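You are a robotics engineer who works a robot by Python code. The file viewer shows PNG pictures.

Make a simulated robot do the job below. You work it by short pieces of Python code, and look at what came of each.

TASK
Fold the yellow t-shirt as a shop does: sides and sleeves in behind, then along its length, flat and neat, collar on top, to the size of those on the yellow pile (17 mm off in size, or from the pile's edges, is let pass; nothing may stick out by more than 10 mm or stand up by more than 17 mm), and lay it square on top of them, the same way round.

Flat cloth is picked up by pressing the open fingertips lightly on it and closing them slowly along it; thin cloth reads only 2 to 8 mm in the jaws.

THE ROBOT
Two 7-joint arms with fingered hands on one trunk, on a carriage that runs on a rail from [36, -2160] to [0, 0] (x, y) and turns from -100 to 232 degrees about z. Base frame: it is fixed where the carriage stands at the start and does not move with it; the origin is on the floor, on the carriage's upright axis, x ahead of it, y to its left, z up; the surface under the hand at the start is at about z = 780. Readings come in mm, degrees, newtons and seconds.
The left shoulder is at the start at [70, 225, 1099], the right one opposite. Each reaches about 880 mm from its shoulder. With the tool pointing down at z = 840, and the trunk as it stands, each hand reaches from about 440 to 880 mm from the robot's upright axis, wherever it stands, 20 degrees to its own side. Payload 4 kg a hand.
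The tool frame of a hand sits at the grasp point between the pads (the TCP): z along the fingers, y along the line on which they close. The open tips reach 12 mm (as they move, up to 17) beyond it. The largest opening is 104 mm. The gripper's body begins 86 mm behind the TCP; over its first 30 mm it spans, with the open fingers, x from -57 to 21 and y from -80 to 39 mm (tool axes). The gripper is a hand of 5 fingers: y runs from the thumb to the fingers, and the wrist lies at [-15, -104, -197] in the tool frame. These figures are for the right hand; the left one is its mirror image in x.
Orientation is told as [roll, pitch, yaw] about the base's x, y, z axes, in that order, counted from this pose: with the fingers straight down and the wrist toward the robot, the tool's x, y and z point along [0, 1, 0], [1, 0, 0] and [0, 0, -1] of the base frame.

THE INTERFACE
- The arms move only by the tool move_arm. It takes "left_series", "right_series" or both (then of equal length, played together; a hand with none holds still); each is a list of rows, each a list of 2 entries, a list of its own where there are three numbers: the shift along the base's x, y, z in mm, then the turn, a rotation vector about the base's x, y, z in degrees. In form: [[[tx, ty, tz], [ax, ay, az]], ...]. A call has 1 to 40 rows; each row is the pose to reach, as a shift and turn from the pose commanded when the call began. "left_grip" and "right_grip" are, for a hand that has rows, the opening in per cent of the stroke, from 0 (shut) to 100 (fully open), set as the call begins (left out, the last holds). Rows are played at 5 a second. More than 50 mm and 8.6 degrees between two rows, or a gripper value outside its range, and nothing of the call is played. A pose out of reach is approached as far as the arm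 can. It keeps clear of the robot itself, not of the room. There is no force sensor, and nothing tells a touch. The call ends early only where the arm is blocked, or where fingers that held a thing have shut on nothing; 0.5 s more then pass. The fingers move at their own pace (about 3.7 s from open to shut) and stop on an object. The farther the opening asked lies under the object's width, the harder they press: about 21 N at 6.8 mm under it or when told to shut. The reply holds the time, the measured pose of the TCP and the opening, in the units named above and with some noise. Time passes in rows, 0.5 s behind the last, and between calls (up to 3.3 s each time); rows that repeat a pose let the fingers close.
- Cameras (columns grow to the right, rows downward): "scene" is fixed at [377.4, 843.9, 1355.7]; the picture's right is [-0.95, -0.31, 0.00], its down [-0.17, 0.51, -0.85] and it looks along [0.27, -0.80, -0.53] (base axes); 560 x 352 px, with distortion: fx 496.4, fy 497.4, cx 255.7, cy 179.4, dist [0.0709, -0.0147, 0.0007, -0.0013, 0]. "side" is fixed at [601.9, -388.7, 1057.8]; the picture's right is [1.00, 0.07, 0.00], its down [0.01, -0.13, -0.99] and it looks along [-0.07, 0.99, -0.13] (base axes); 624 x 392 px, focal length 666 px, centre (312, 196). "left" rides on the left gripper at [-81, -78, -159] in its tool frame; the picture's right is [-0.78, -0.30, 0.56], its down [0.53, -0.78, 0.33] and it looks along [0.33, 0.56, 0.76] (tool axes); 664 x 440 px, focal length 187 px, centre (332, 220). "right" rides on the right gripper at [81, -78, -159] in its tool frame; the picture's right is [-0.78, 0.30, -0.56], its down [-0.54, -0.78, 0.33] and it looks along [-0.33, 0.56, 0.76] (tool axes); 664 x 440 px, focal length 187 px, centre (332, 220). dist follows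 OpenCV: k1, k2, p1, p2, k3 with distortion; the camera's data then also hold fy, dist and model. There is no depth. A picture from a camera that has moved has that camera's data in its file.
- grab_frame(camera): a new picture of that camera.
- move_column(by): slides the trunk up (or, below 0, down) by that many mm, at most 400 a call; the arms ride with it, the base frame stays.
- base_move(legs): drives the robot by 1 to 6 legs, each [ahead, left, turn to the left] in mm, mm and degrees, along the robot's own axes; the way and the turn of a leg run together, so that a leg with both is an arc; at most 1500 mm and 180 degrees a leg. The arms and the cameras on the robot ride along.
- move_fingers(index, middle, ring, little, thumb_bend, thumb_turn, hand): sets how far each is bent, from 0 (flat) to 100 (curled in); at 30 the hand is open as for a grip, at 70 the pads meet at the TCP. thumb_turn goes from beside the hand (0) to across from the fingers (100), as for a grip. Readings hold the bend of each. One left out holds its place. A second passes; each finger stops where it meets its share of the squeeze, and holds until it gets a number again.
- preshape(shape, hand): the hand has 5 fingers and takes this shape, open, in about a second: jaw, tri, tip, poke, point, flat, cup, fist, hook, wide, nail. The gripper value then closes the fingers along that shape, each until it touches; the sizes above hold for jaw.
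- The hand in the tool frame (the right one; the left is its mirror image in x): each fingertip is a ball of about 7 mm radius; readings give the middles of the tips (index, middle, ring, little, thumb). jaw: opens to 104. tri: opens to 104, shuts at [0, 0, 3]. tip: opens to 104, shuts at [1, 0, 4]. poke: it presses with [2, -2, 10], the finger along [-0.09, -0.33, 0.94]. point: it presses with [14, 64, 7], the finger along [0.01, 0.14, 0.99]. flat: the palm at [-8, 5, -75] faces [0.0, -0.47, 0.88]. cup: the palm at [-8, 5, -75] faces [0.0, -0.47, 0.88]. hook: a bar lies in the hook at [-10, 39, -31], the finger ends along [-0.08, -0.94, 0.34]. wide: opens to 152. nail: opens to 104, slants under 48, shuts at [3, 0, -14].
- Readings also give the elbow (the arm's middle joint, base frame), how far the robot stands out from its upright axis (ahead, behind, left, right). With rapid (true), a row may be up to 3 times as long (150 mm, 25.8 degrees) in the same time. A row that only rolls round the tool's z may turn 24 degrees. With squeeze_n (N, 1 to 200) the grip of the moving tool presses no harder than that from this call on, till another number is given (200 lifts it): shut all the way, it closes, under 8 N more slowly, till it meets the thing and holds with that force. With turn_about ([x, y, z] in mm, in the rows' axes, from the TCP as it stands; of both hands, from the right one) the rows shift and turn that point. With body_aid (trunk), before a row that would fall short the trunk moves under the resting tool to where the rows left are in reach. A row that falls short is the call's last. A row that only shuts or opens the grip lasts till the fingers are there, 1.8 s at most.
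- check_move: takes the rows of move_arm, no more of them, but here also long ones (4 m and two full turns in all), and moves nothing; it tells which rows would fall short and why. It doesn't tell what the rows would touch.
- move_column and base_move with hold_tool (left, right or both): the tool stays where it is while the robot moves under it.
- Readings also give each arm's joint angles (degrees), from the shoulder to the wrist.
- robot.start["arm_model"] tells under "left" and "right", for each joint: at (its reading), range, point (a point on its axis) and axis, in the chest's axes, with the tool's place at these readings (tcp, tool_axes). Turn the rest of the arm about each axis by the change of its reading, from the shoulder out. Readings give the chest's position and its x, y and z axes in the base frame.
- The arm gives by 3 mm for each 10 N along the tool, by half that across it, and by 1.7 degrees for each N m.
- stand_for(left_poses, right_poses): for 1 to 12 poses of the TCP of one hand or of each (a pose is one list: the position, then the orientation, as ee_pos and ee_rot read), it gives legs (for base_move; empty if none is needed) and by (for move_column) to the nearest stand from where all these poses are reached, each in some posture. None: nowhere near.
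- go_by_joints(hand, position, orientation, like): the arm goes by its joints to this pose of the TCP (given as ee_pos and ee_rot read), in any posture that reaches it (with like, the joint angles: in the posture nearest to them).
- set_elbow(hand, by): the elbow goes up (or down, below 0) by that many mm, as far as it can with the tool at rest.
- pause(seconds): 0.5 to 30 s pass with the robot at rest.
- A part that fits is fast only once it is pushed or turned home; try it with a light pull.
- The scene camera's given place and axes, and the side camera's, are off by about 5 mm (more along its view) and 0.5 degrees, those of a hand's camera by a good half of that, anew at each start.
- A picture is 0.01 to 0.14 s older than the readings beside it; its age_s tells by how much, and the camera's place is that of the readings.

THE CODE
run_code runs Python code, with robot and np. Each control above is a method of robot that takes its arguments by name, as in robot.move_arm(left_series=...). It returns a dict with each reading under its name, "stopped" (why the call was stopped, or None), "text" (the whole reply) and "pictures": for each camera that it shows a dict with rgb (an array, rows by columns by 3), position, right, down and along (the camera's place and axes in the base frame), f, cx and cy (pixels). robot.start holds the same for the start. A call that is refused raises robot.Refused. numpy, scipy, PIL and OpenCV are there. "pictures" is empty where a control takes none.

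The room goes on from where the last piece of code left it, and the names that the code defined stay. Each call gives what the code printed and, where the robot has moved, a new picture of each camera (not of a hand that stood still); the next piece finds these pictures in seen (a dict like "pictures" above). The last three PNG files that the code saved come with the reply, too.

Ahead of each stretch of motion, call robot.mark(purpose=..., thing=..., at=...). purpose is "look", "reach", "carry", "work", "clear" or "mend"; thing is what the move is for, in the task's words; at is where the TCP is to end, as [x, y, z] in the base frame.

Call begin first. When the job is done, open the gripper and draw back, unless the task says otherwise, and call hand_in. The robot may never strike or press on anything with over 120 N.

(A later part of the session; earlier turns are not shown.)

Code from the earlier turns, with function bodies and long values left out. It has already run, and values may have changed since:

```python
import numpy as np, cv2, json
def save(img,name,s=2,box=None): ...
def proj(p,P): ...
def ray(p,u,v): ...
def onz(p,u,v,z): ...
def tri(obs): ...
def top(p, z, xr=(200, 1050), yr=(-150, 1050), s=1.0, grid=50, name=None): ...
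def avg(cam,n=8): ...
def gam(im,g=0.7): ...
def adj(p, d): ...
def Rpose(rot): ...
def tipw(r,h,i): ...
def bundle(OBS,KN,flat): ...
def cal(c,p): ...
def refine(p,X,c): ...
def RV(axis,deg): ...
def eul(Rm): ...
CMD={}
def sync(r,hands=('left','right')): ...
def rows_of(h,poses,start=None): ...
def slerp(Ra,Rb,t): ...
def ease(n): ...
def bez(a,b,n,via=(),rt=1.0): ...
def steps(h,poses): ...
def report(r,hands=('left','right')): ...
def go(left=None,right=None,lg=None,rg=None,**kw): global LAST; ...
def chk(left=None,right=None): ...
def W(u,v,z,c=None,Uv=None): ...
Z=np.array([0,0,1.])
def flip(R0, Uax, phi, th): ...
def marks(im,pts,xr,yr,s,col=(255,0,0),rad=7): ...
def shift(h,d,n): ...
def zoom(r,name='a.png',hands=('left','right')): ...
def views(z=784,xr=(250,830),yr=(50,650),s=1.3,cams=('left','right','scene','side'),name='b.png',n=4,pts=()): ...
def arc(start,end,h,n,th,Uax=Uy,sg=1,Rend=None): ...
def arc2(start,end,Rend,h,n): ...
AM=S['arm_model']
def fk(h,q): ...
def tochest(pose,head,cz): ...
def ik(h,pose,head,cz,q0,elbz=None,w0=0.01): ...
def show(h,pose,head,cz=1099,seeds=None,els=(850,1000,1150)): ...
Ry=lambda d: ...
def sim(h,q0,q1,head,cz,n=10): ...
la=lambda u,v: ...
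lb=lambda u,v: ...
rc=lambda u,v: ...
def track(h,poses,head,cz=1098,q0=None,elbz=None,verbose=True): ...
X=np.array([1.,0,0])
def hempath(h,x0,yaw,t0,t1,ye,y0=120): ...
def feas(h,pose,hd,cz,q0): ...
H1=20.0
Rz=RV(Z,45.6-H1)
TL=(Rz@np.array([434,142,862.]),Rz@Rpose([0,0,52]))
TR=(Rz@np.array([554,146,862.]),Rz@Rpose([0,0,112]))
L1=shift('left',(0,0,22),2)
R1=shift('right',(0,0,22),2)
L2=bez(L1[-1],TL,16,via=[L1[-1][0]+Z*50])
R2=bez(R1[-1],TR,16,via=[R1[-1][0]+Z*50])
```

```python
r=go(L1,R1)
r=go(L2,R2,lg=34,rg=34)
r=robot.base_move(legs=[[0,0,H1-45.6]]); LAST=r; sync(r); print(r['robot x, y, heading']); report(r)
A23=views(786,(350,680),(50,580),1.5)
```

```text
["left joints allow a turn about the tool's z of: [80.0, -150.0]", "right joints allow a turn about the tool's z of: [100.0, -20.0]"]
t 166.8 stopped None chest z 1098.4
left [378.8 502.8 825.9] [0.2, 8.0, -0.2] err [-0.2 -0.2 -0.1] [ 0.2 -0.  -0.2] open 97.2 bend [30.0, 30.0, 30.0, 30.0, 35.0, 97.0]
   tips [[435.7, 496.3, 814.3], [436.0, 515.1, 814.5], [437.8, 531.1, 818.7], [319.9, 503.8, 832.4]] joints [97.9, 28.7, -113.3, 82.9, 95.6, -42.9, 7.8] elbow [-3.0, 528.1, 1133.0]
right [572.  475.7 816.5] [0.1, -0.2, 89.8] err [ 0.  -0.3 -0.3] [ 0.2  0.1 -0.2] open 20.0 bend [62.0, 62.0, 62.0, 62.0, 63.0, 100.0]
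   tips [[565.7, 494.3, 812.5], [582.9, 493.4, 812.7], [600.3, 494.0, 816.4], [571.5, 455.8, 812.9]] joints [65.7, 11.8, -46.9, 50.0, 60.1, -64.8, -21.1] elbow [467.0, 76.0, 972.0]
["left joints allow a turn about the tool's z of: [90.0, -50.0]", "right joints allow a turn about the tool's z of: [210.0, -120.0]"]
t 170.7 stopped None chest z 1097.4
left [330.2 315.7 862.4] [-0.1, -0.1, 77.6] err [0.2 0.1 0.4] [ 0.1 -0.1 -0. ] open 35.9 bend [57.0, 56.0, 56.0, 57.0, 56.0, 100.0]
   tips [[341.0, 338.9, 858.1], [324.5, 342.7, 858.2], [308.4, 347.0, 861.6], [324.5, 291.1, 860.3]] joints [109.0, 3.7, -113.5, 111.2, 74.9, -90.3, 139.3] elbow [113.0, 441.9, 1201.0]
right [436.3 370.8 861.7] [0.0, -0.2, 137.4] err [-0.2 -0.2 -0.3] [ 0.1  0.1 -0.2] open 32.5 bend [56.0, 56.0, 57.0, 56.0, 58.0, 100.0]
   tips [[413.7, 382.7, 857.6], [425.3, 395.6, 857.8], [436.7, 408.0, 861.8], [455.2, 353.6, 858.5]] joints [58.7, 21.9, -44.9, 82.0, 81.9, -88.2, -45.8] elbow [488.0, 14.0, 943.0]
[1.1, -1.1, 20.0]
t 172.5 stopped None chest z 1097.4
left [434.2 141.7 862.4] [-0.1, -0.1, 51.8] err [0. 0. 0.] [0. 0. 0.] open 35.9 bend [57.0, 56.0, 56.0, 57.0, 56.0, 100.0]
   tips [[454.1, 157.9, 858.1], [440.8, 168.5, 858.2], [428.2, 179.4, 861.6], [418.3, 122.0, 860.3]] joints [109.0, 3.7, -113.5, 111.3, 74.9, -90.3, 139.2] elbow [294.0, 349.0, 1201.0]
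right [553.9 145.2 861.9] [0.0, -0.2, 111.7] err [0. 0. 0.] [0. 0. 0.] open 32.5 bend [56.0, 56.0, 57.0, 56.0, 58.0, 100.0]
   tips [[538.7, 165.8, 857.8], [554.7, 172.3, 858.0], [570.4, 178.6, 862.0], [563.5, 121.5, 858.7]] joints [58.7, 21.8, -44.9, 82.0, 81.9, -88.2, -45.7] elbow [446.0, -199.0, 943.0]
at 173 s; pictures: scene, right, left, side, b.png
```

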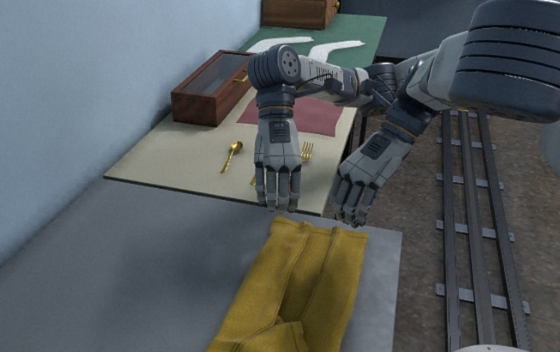

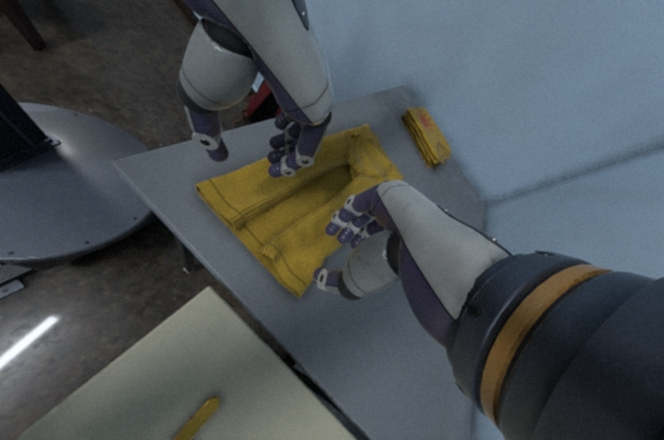

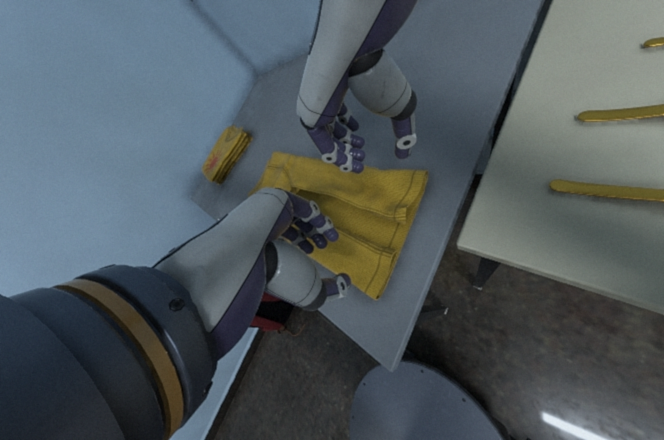

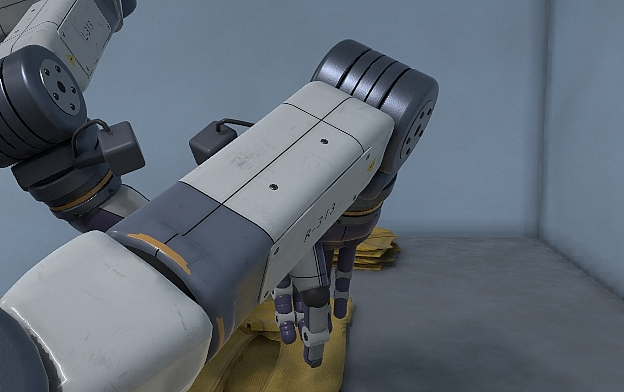

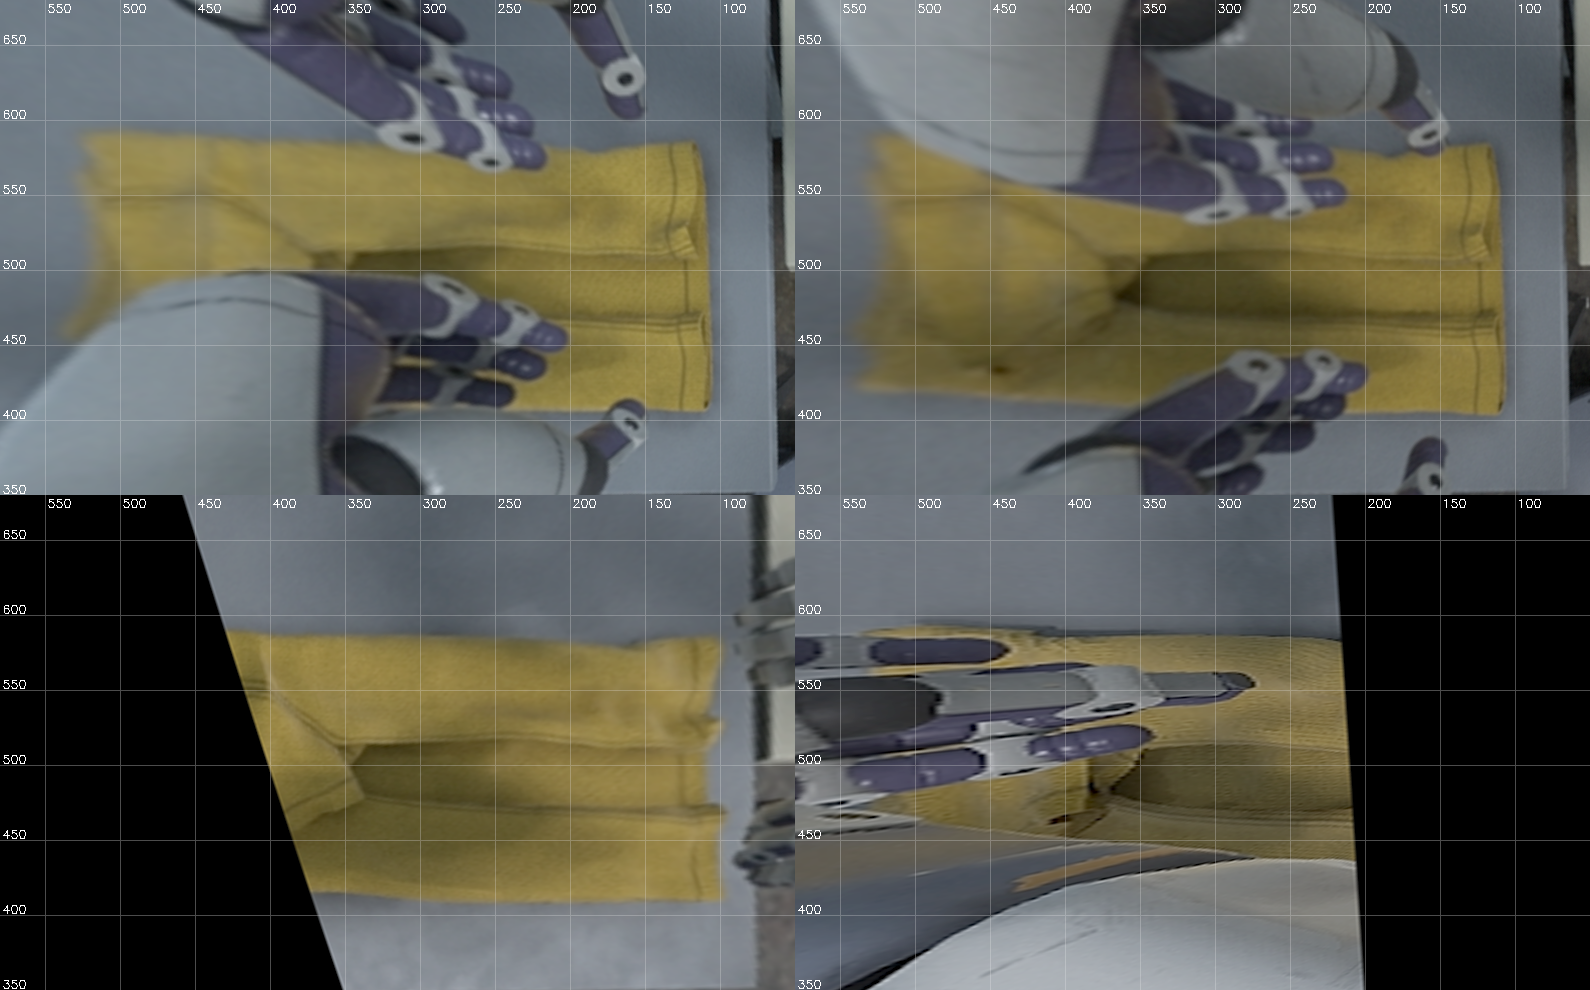

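```python
PL=(np.array([437,132,794.0]),Rpose([0,0,52])); PR=(np.array([552,140,792.5]),Rpose([0,0,112]))
L=bez(CMD['left'],PL,7,via=[PL[0]+Z*25]); Rg=bez(CMD['right'],PR,7,via=[PR[0]+Z*25])
r=go(L,Rg)
zoom(r)
```

```text
["left joints allow a turn about the tool's z of: [110.0, -50.0]", "right joints allow a turn about the tool's z of: [90.0, -120.0]"]
t 174.4 stopped None chest z 1098.0
left [437.1 131.1 795.8] [-0.1, -0.2, 51.8] err [ 0.1 -0.9  1.8] [ 0.1 -0.2 -0.2] open 36.1 bend [57.0, 57.0, 56.0, 57.0, 56.0, 100.0]
   tips [[457.0, 147.3, 791.5], [443.7, 157.9, 791.7], [431.1, 168.8, 795.0], [421.2, 111.4, 793.6]] joints [98.8, 0.9, -116.7, 107.1, 66.2, -90.6, 142.0] elbow [312.0, 338.0, 1141.0]
right [551.9 139.7 795. ] [-0.2, -0.2, 111.7] err [-0.1 -0.3  2.5] [ 0.3 -0.1 -0.3] open 35.0 bend [56.0, 57.0, 57.0, 56.0, 57.0, 100.0]
   tips [[536.7, 160.3, 790.9], [552.7, 166.8, 791.1], [568.4, 173.1, 795.2], [561.5, 116.0, 791.8]] joints [52.5, 22.4, -46.4, 80.4, 79.2, -82.9, -51.0] elbow [428.0, -209.0, 914.0]
at 174 s; pictures: scene, right, left, side, a.png
```

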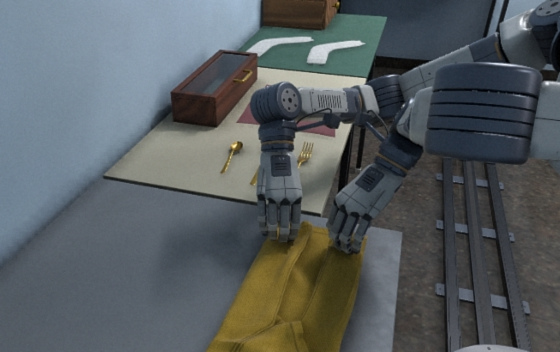

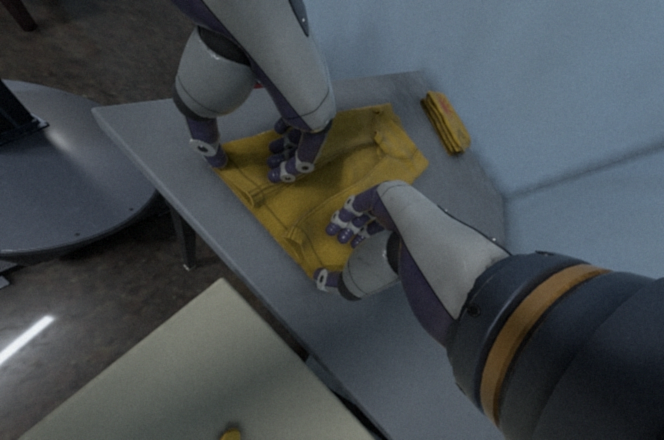

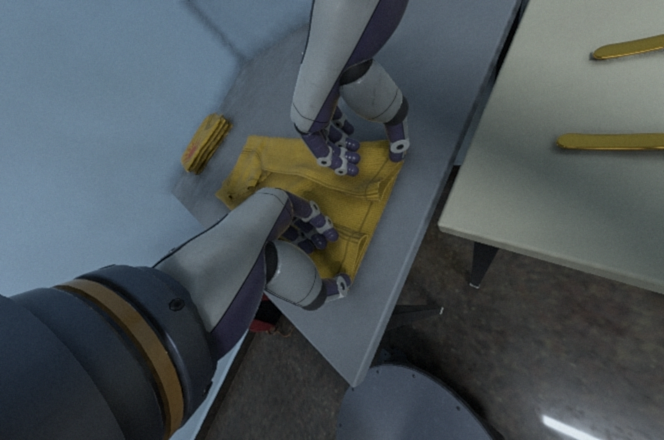

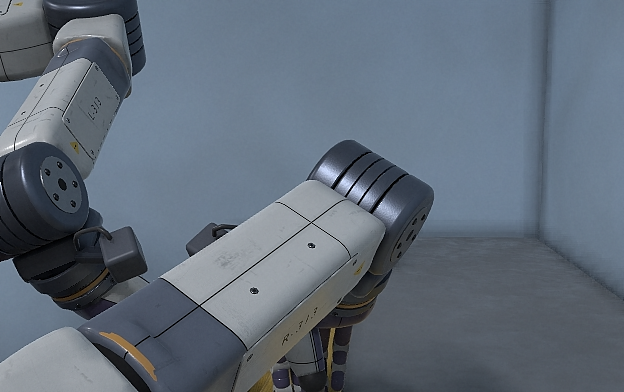

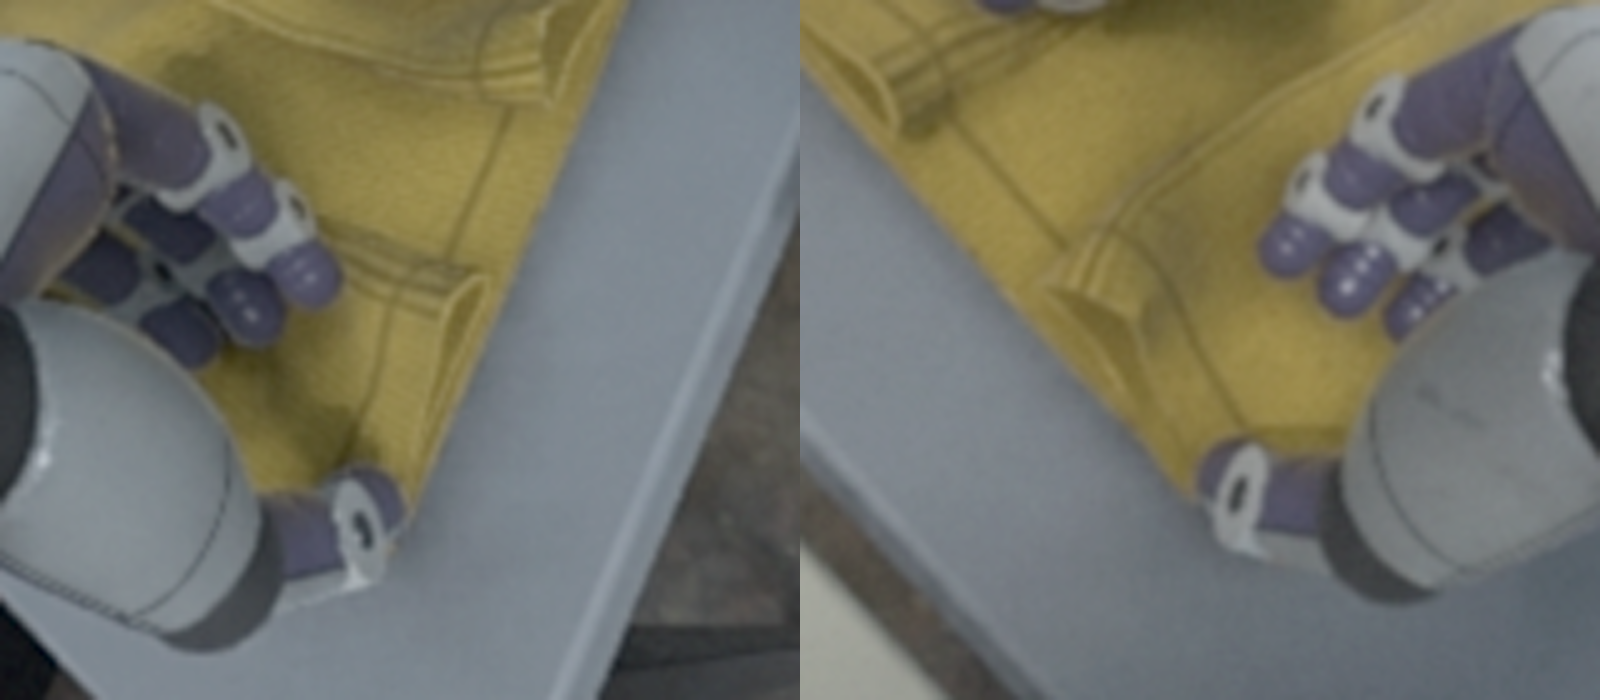

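```python
r=go([CMD['left']]*8,[CMD['right']]*8,lg=0,rg=0)
zoom(r)
```

```text
["left joints allow a turn about the tool's z of: [110.0, -50.0]", "right joints allow a turn about the tool's z of: [90.0, -120.0]"]
t 177.7 stopped None chest z 1097.9
left [437.2 130.4 796.2] [-0.2, -0.1, 51.8] err [ 0.2 -1.6  2.2] [-0.  -0.2 -0.2] open 0.0 bend [69.0, 71.0, 72.0, 72.0, 70.0, 100.0]
   tips [[444.6, 128.4, 792.4], [429.7, 140.4, 792.5], [415.1, 147.4, 796.2], [430.6, 124.6, 791.7]] joints [98.9, 0.9, -116.6, 107.1, 66.2, -90.5, 142.1] elbow [312.0, 338.0, 1141.0]
right [551.  139.7 796. ] [-0.1, -0.2, 111.7] err [-1.  -0.3  3.5] [ 0.2 -0.  -0.3] open 0.0 bend [69.0, 70.0, 72.0, 72.0, 70.0, 100.0]
   tips [[543.8, 141.4, 791.7], [561.8, 147.6, 790.8], [577.9, 149.7, 795.4], [554.7, 129.9, 792.7]] joints [52.5, 22.4, -46.4, 80.5, 79.3, -82.9, -50.9] elbow [428.0, -209.0, 914.0]
at 178 s; pictures: scene, right, left, side, a.png
```

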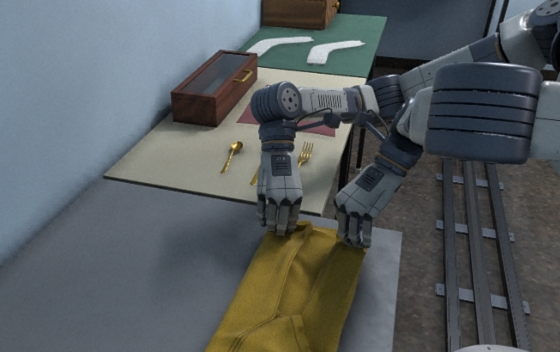

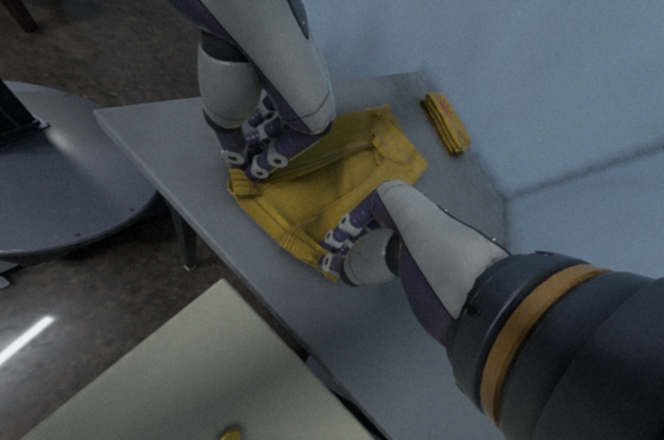

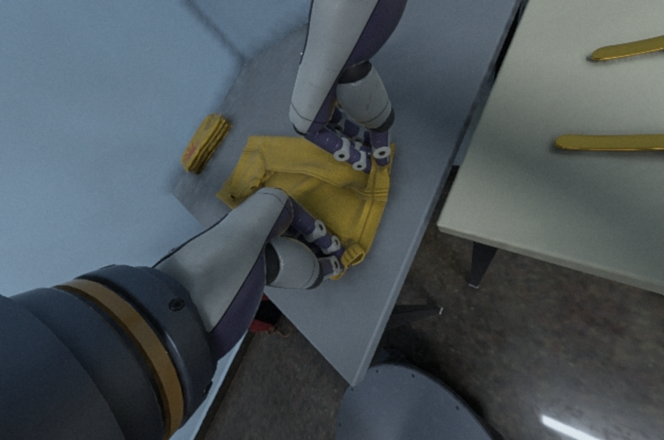

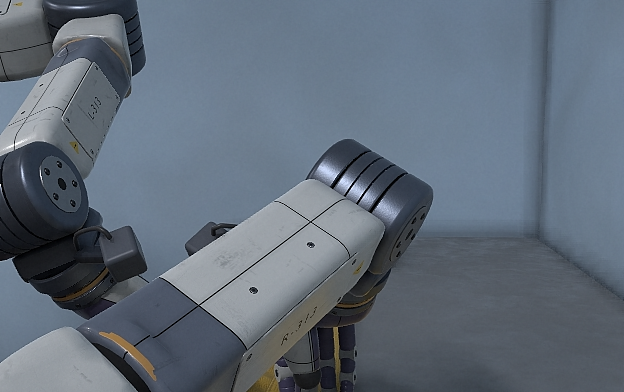

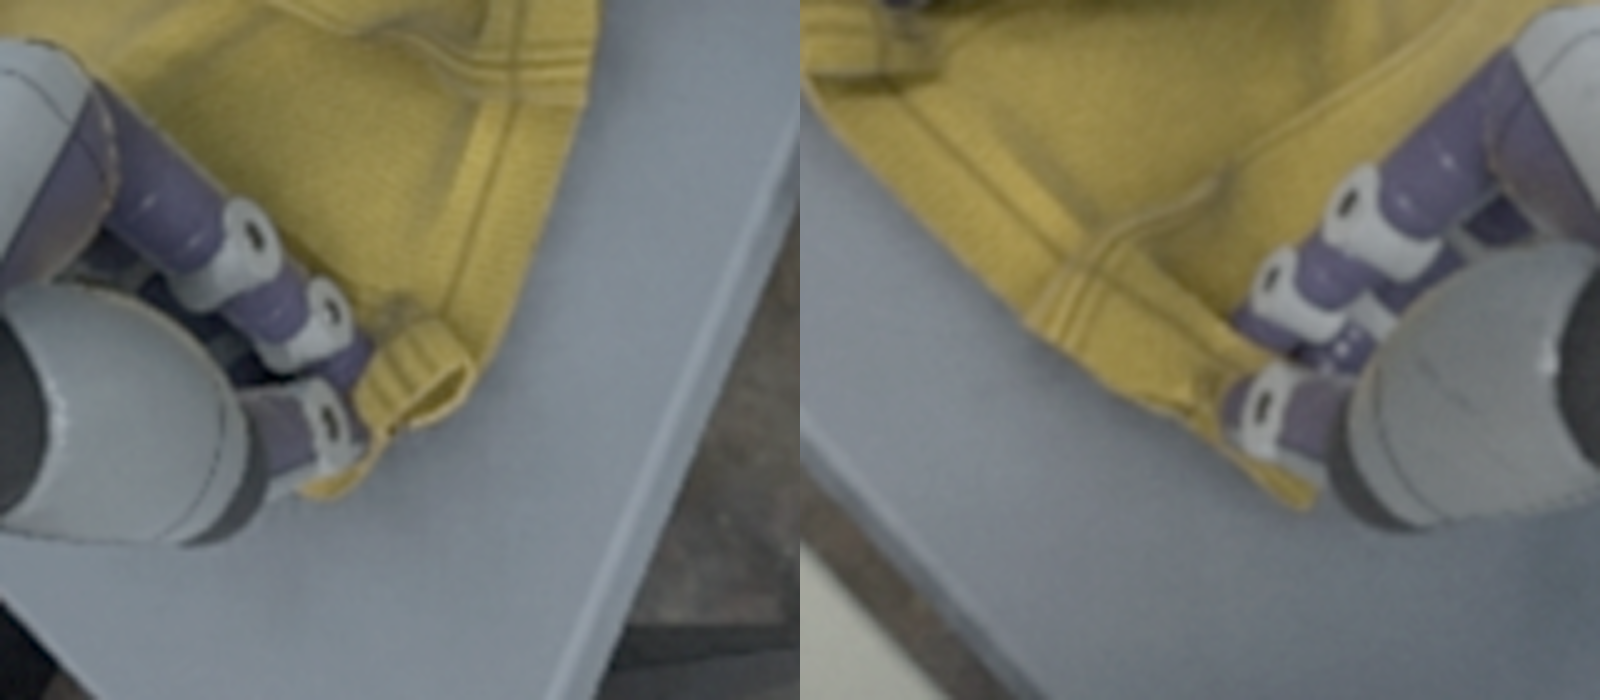

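```python
robot.mark(purpose='work',thing='yellow t-shirt (fold along its length, hem to collar)',at=[437,370,830])
d=np.array([0,-45,66.])
L=bez(CMD['left'],(PL[0]+d,PL[1]),7,via=[PL[0]+[0,-5,35]]); Rg=bez(CMD['right'],(PR[0]+d+[1,0,1.5],PR[1]),7,via=[PR[0]+[0,-5,35]])
r=go(L,Rg)
zoom(r)
A24=views(786,(350,680),(0,560),1.4)
```

```text
["left joints allow a turn about the tool's z of: [100.0, -50.0]", "right joints allow a turn about the tool's z of: [100.0, -130.0]"]
t 179.7 stopped None chest z 1096.5
left [436.8  86.6 860.1] [-0.1, -0.1, 51.8] err [-0.2 -0.4  0.1] [ 0.  -0.1 -0.2] open 0.0 bend [69.0, 71.0, 72.0, 72.0, 70.0, 100.0]
   tips [[444.2, 84.6, 856.3], [429.3, 96.6, 856.4], [414.7, 103.6, 860.2], [431.7, 82.0, 856.8]] joints [100.0, -2.4, -104.9, 105.1, 71.3, -100.8, 138.7] elbow [316.0, 317.0, 1150.0]
right [552.9  94.5 859.8] [0.0, -0.2, 111.6] err [-0.1 -0.5 -0.2] [ 0.2  0.1 -0.4] open 0.0 bend [69.0, 70.0, 72.0, 72.0, 70.0, 100.0]
   tips [[545.7, 96.2, 855.5], [563.7, 102.3, 854.6], [579.8, 104.4, 859.2], [556.6, 84.7, 856.5]] joints [55.3, 28.6, -42.0, 88.1, 84.6, -89.8, -46.7] elbow [437.0, -242.0, 935.0]
at 184 s; pictures: scene, right, left, side, a.png, b.png
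```

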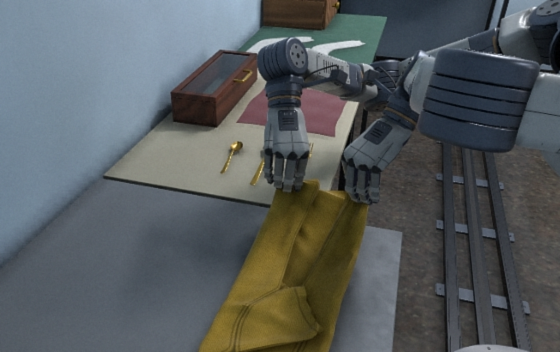

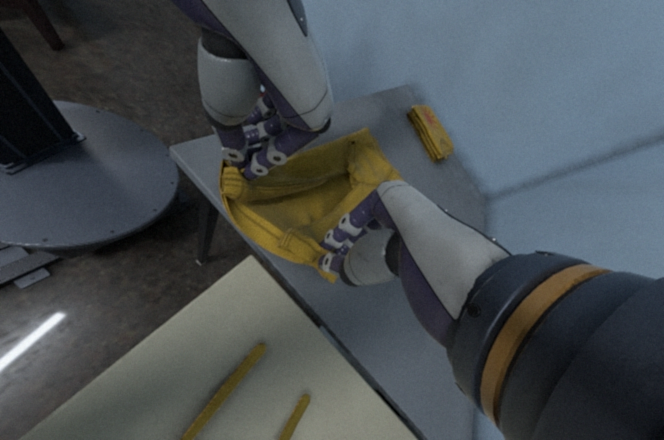

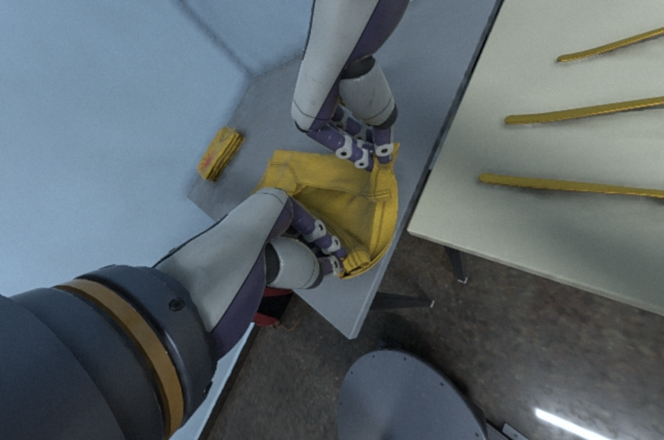

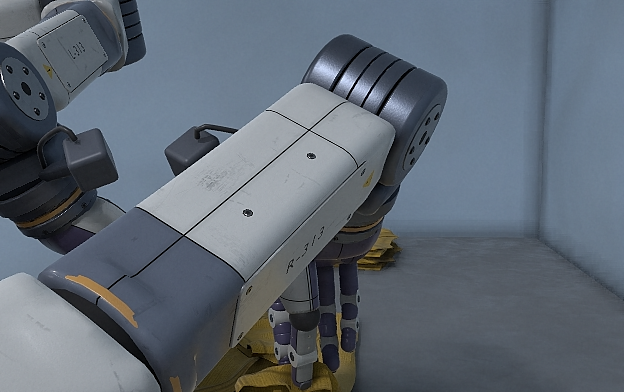

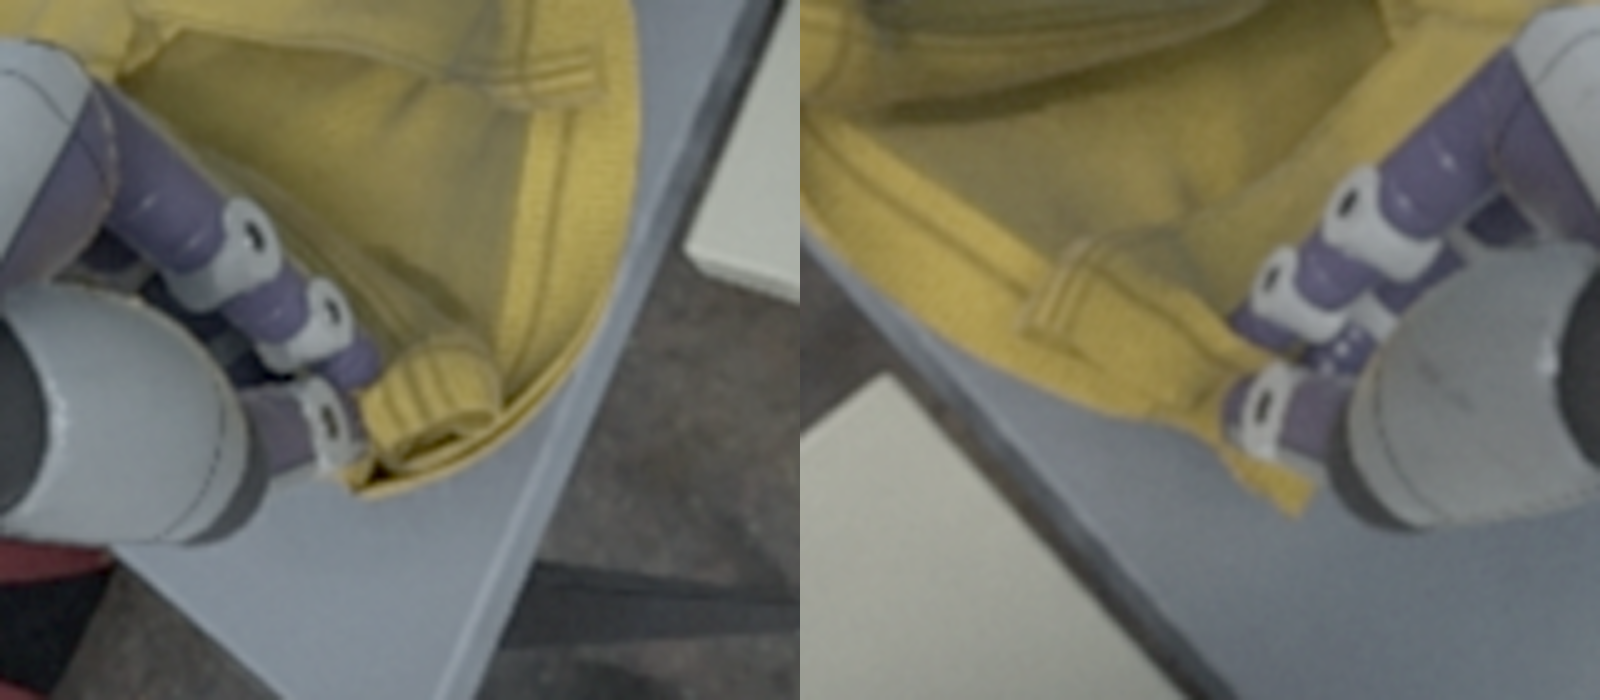

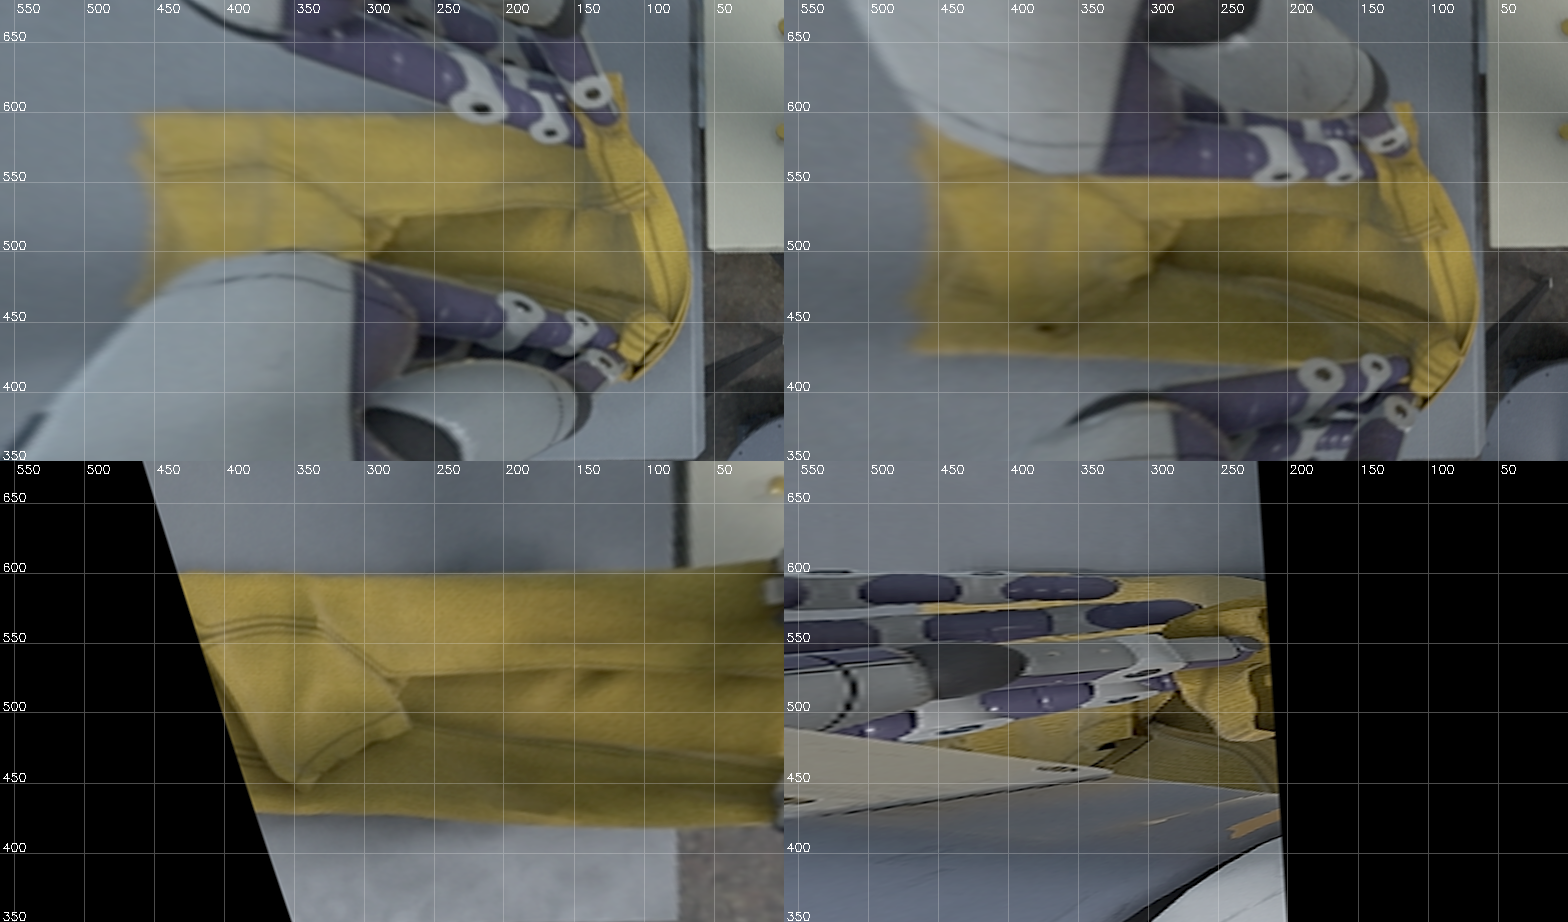

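```python
def spline(pts,n,Rs=None):
    from scipy.interpolate import CubicSpline
    P=np.array(pts,float); s=np.r_[0,np.cumsum(np.linalg.norm(np.diff(P,axis=0),axis=1))]; s/=s[-1]
    cs=CubicSpline(s,P,bc_type='natural'); ts=ease(n)
    return [cs(t) for t in ts],ts,s
def twopath(pts,n,tilt,offL,offR,RL,RR):
    ps,ts,s=spline(pts,n); T=np.interp(ts,s,tilt)
    L=[];Rg=[]
    for p,t,a in zip(ps,ts,T):
        ol=np.array([np.interp(t,s,np.array(offL)[:,k]) for k in range(3)]); orr=np.array([np.interp(t,s,np.array(offR)[:,k]) for k in range(3)])
        L.append((p+ol,RV(X,-a)@RL)); Rg.append((p+orr,RV(X,-a)@RR))
    return L,Rg
pl=CMD['left'][0]; pr=CMD['right'][0]; c=(pl+pr)/2
pts=[c,(499,45,882),(500,12,903),(500,22,935),(500,85,972),(500,150,985)]
oL=[pl-c]+[(-66,-3,0)]*5; oR=[pr-c]+[(66,3,0)]*5
L,Rg=twopath(pts,17,[0,0,0,0,3,10],oL,oR,PL[1],PR[1])
print(np.round([p for p,_ in L]))
c_=chk(L,Rg)
```

```text
[[436.  80. 864.]
 [436.  70. 869.]
 [435.  58. 875.]
 [433.  44. 881.]
 [434.  26. 888.]
 [434.  12. 898.]
 [434.   9. 914.]
 [434.  18. 933.]
 [434.  32. 949.]
 [434.  48. 959.]
 [434.  65. 967.]
 [434.  82. 972.]
 [434.  98. 976.]
 [434. 113. 979.]
 [434. 127. 982.]
 [434. 138. 983.]
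 [434. 147. 985.]]
every row is in reach
left fingertips at the last pose, as now bent (base frame): [[441.0, 144.0, 981.0], [426.0, 155.0, 979.0], [412.0, 163.0, 982.0], [401.0, 176.0, 992.0], [428.0, 142.0, 982.0]]
right fingertips at the last pose, as now bent (base frame): [[559.0, 153.0, 981.0], [577.0, 160.0, 979.0], [592.0, 162.0, 982.0], [605.0, 172.0, 994.0], [570.0, 142.0, 983.0]]
at 188 s; pictures: scene, side
```

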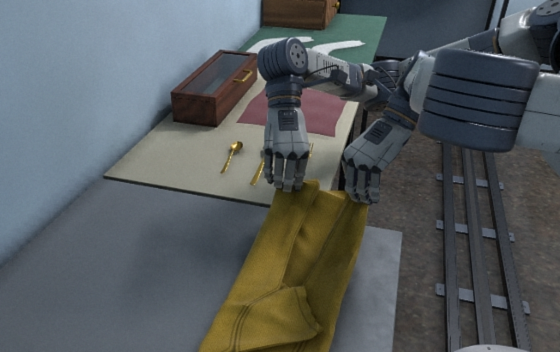

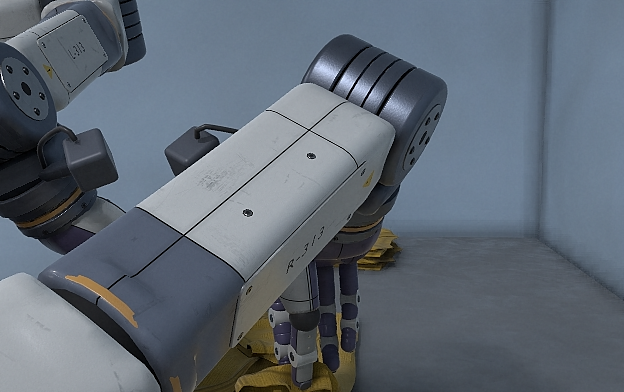

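```python
pts=[c,(499,45,882),(500,12,900),(500,24,926),(500,82,953),(500,150,960)]
L,Rg=twopath(pts,16,[0,0,0,0,3,10],oL,oR,PL[1],PR[1])
r=go(L,Rg)
A25=views(786,(350,680),(0,480),1.6)
save(gam(A25['scene']['rgb'],.8),'a.png',4,(180,60,420,352))
```

```text
["left joints allow a turn about the tool's z of: [280.0, -90.0]", "right joints allow a turn about the tool's z of: [200.0, -50.0]"]
t 193.3 stopped None chest z 1097.7
left [433.7 146.5 960. ] [-6.0, 7.6, 51.6] err [-0.3 -0.5  0. ] [ 0.3 -0.  -0. ] open 0.0 bend [69.0, 71.0, 72.0, 72.0, 70.0, 100.0]
   tips [[441.1, 143.9, 956.6], [426.1, 155.7, 954.7], [411.5, 163.2, 957.2], [428.6, 141.4, 957.5]] joints [108.0, 15.9, -95.0, 113.5, 79.6, -97.6, 129.9] elbow [263.0, 412.0, 1199.0]
right [565.7 152.3 959.6] [3.8, 9.2, 112.2] err [-0.3 -0.7 -0.4] [ 0.1  0.  -0.1] open 0.0 bend [69.0, 70.0, 72.0, 72.0, 70.0, 100.0]
   tips [[558.5, 153.2, 955.1], [576.4, 159.2, 953.1], [592.6, 162.1, 957.2], [569.4, 142.1, 958.0]] joints [74.7, 15.1, -47.8, 71.3, 83.9, -101.5, -39.8] elbow [472.0, -148.0, 1023.0]
at 193 s; pictures: scene, right, left, side, b.png, a.png
```

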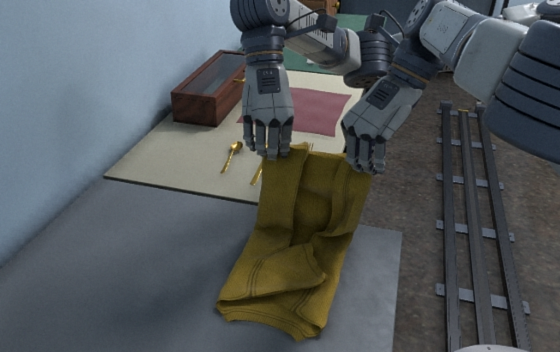

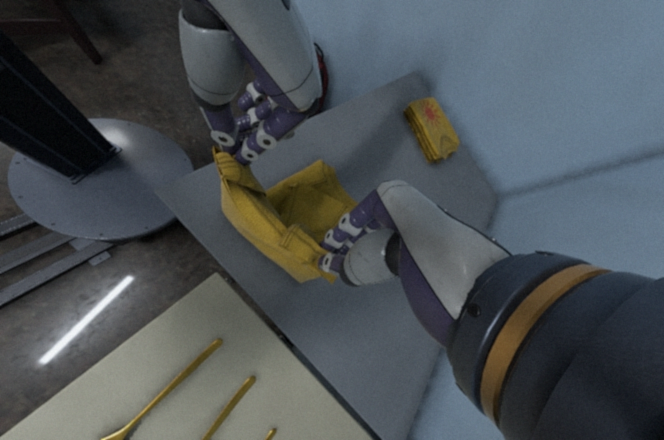

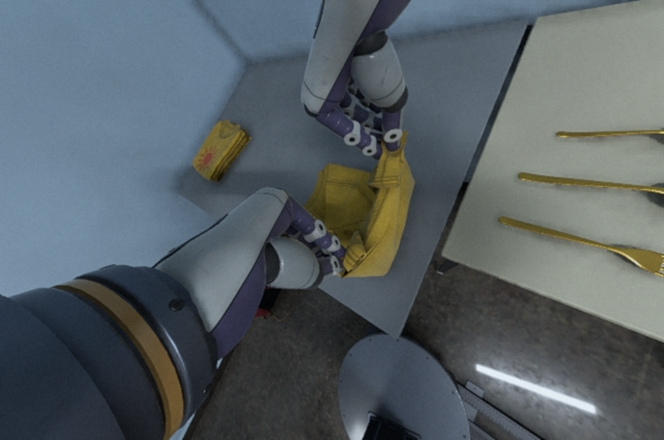

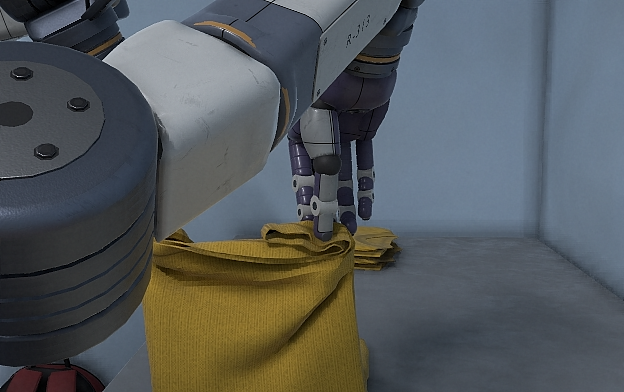

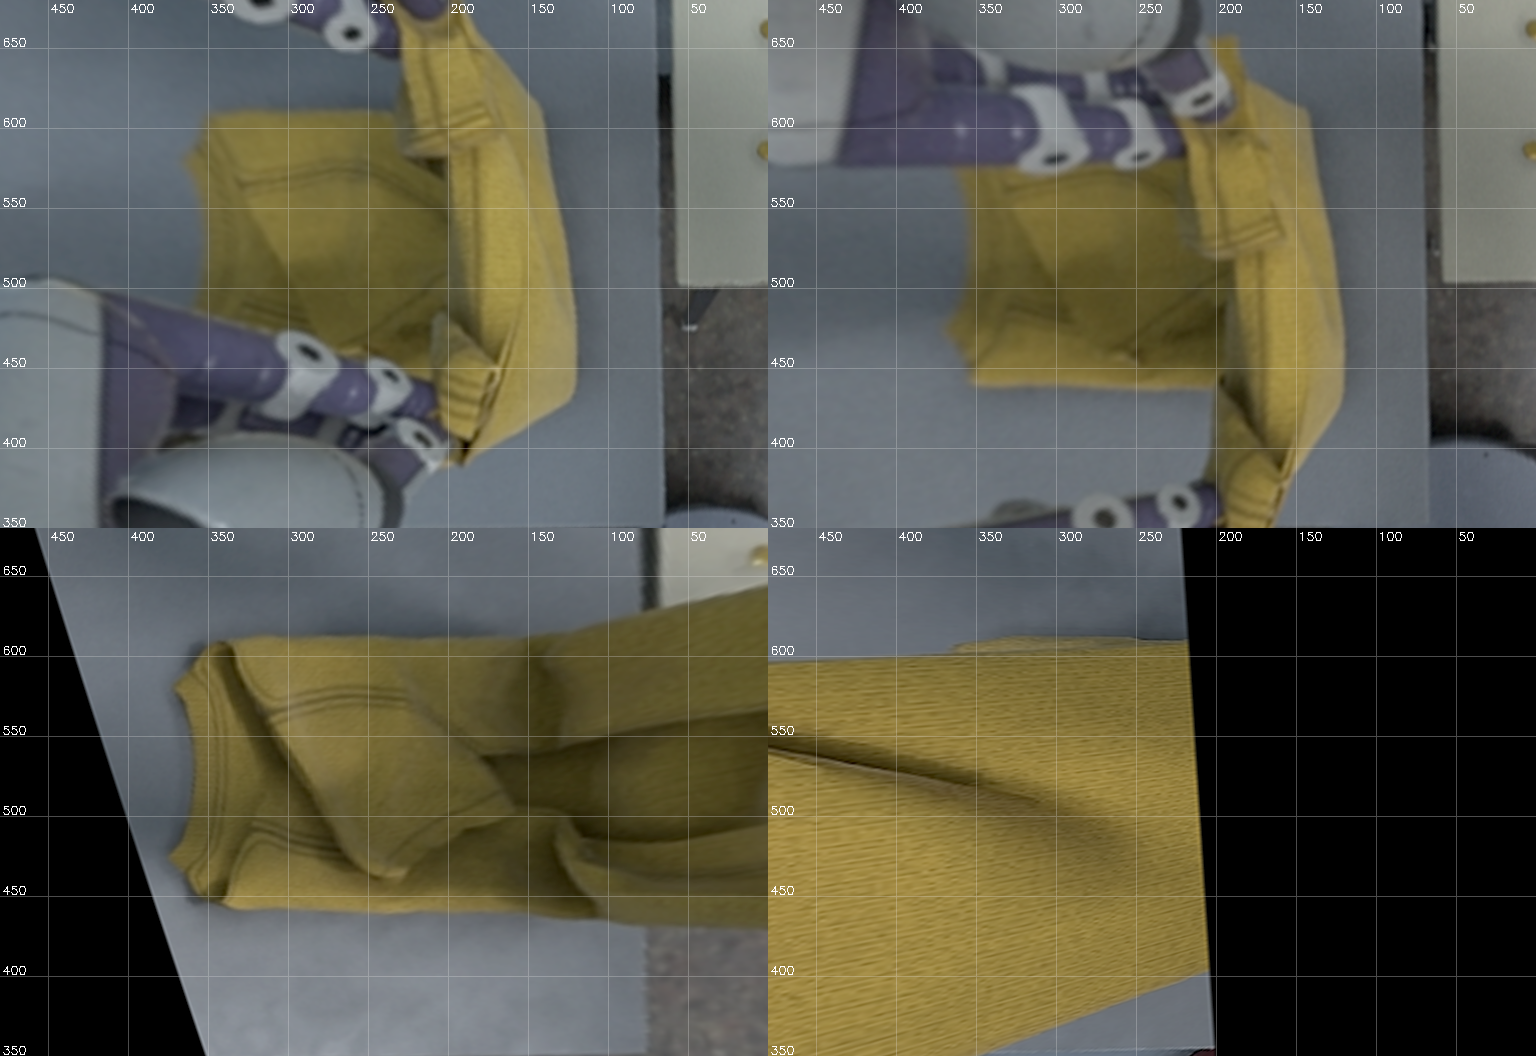

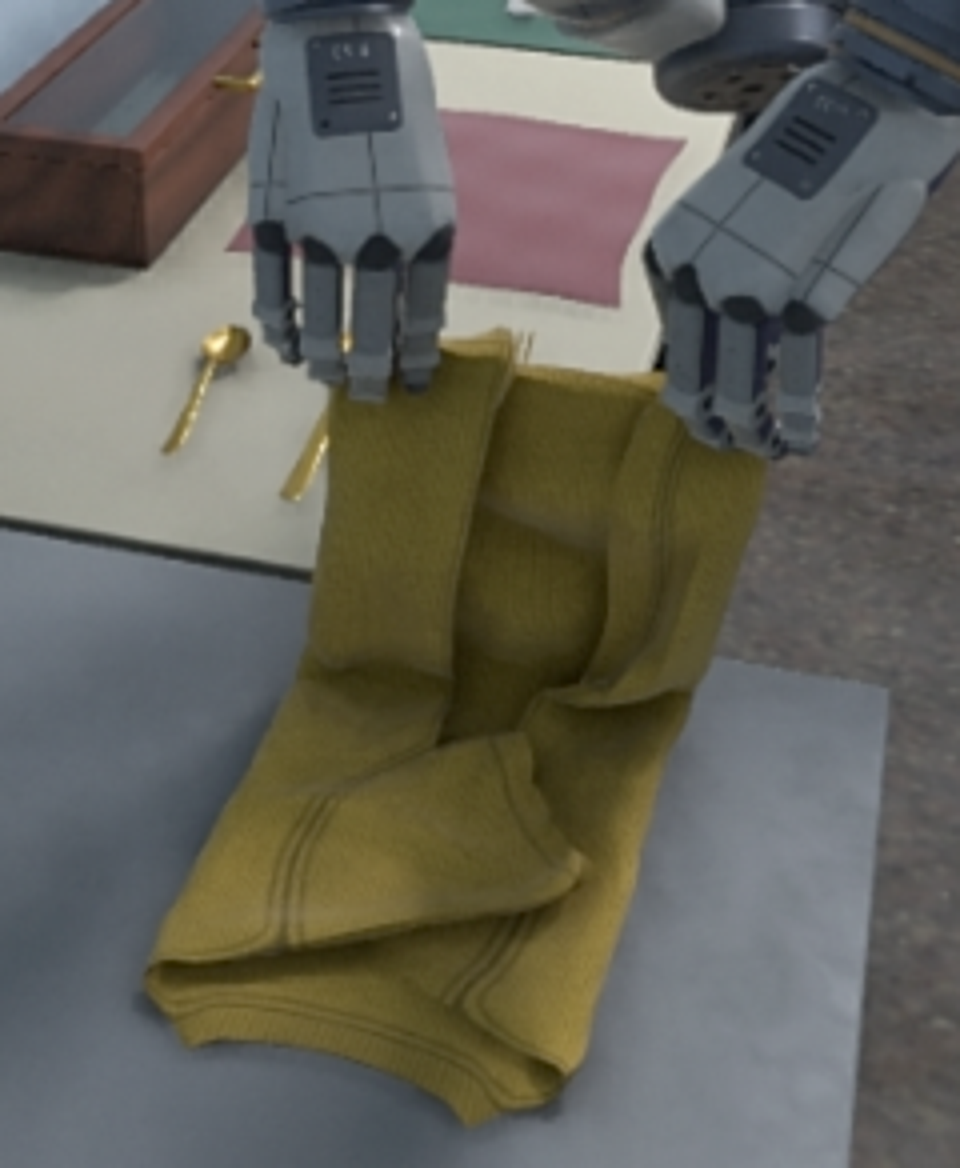

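```python
for hd in (45,50,55):
  for tl in (60,70):
    pl=CMD['left'][0]; pr=CMD['right'][0]; c=(pl+pr)/2
    pts=[c,(515,215,935),(523,275,885),(525,312,828)]
    oL=[pl-c]+[(-67,-2,0)]*3; oR=[pr-c]+[(67,2,0)]*3
    L,Rg=twopath(pts,8,[10,30,tl-12,tl],oL,oR,PL[1],PR[1])
    for h,ps in (('left',L),('right',Rg)):
        o0=track(h,[CMD[h]]*4,list(np.linspace(20,hd,4)),verbose=False)
        o=track(h,ps,hd,q0=o0[-1][0],verbose=False); rg=np.array(AM[h]['range'])
        Q=np.array([q for q,_,_ in o0+o]); m=np.minimum(Q-rg[:,0],rg[:,1]-Q).min(0)
        print(hd,tl,h,'maxerr',round(max(e for _,e,_ in o0+o),1),'margins',m.round().astype(int),'end',Q[-1].round().astype(int))
```

```text
45 60 left maxerr 0.0 margins [62 12 52 31 66 18 42] end [ 72  16 -80  73  98 -63  68]
45 60 right maxerr 29.8 margins [ 85  20  74   5  72   0 118] end [  83   -3  -73    7   68 -105  -51]
45 70 left maxerr 0.0 margins [62 12 52 31 59 18 42] end [ 68  15 -75  67 105 -65  61]
45 70 right maxerr 47.9 margins [ 84  18  62   5  72   0 120] end [  82   -5  -85    7   74 -107  -50]
50 60 left maxerr 0.0 margins [62  7 52 31 66 18 42] end [ 72   8 -80  66  98 -65  64]
50 60 right maxerr 17.0 margins [ 87  25  72   5  68   0 120] end [  82    2  -75    7   70 -107  -51]
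50 70 left maxerr 0.0 margins [62  7 52 31 60 18 42] end [ 68   6 -75  60 104 -68  58]
50 70 right maxerr 35.0 margins [ 85  23  54   5  68   0 120] end [  82    0  -93    7   83 -109  -50]
55 60 left maxerr 0.0 margins [62  1 52 31 66 18 42] end [ 72  -1 -79  58  98 -67  60]
55 60 right maxerr 4.5 margins [ 89  31  73   5  62   0 120] end [  81    8  -74    7   70 -110  -52]
55 70 left maxerr 0.0 margins [62  1 52 31 60 18 42] end [ 69  -2 -74  51 104 -70  54]
55 70 right maxerr 22.2 margins [ 85  29  54   5  62   0 121] end [  81    6  -93    7   84 -112  -50]
at 193 s; pictures: none, as the robot has not moved
```

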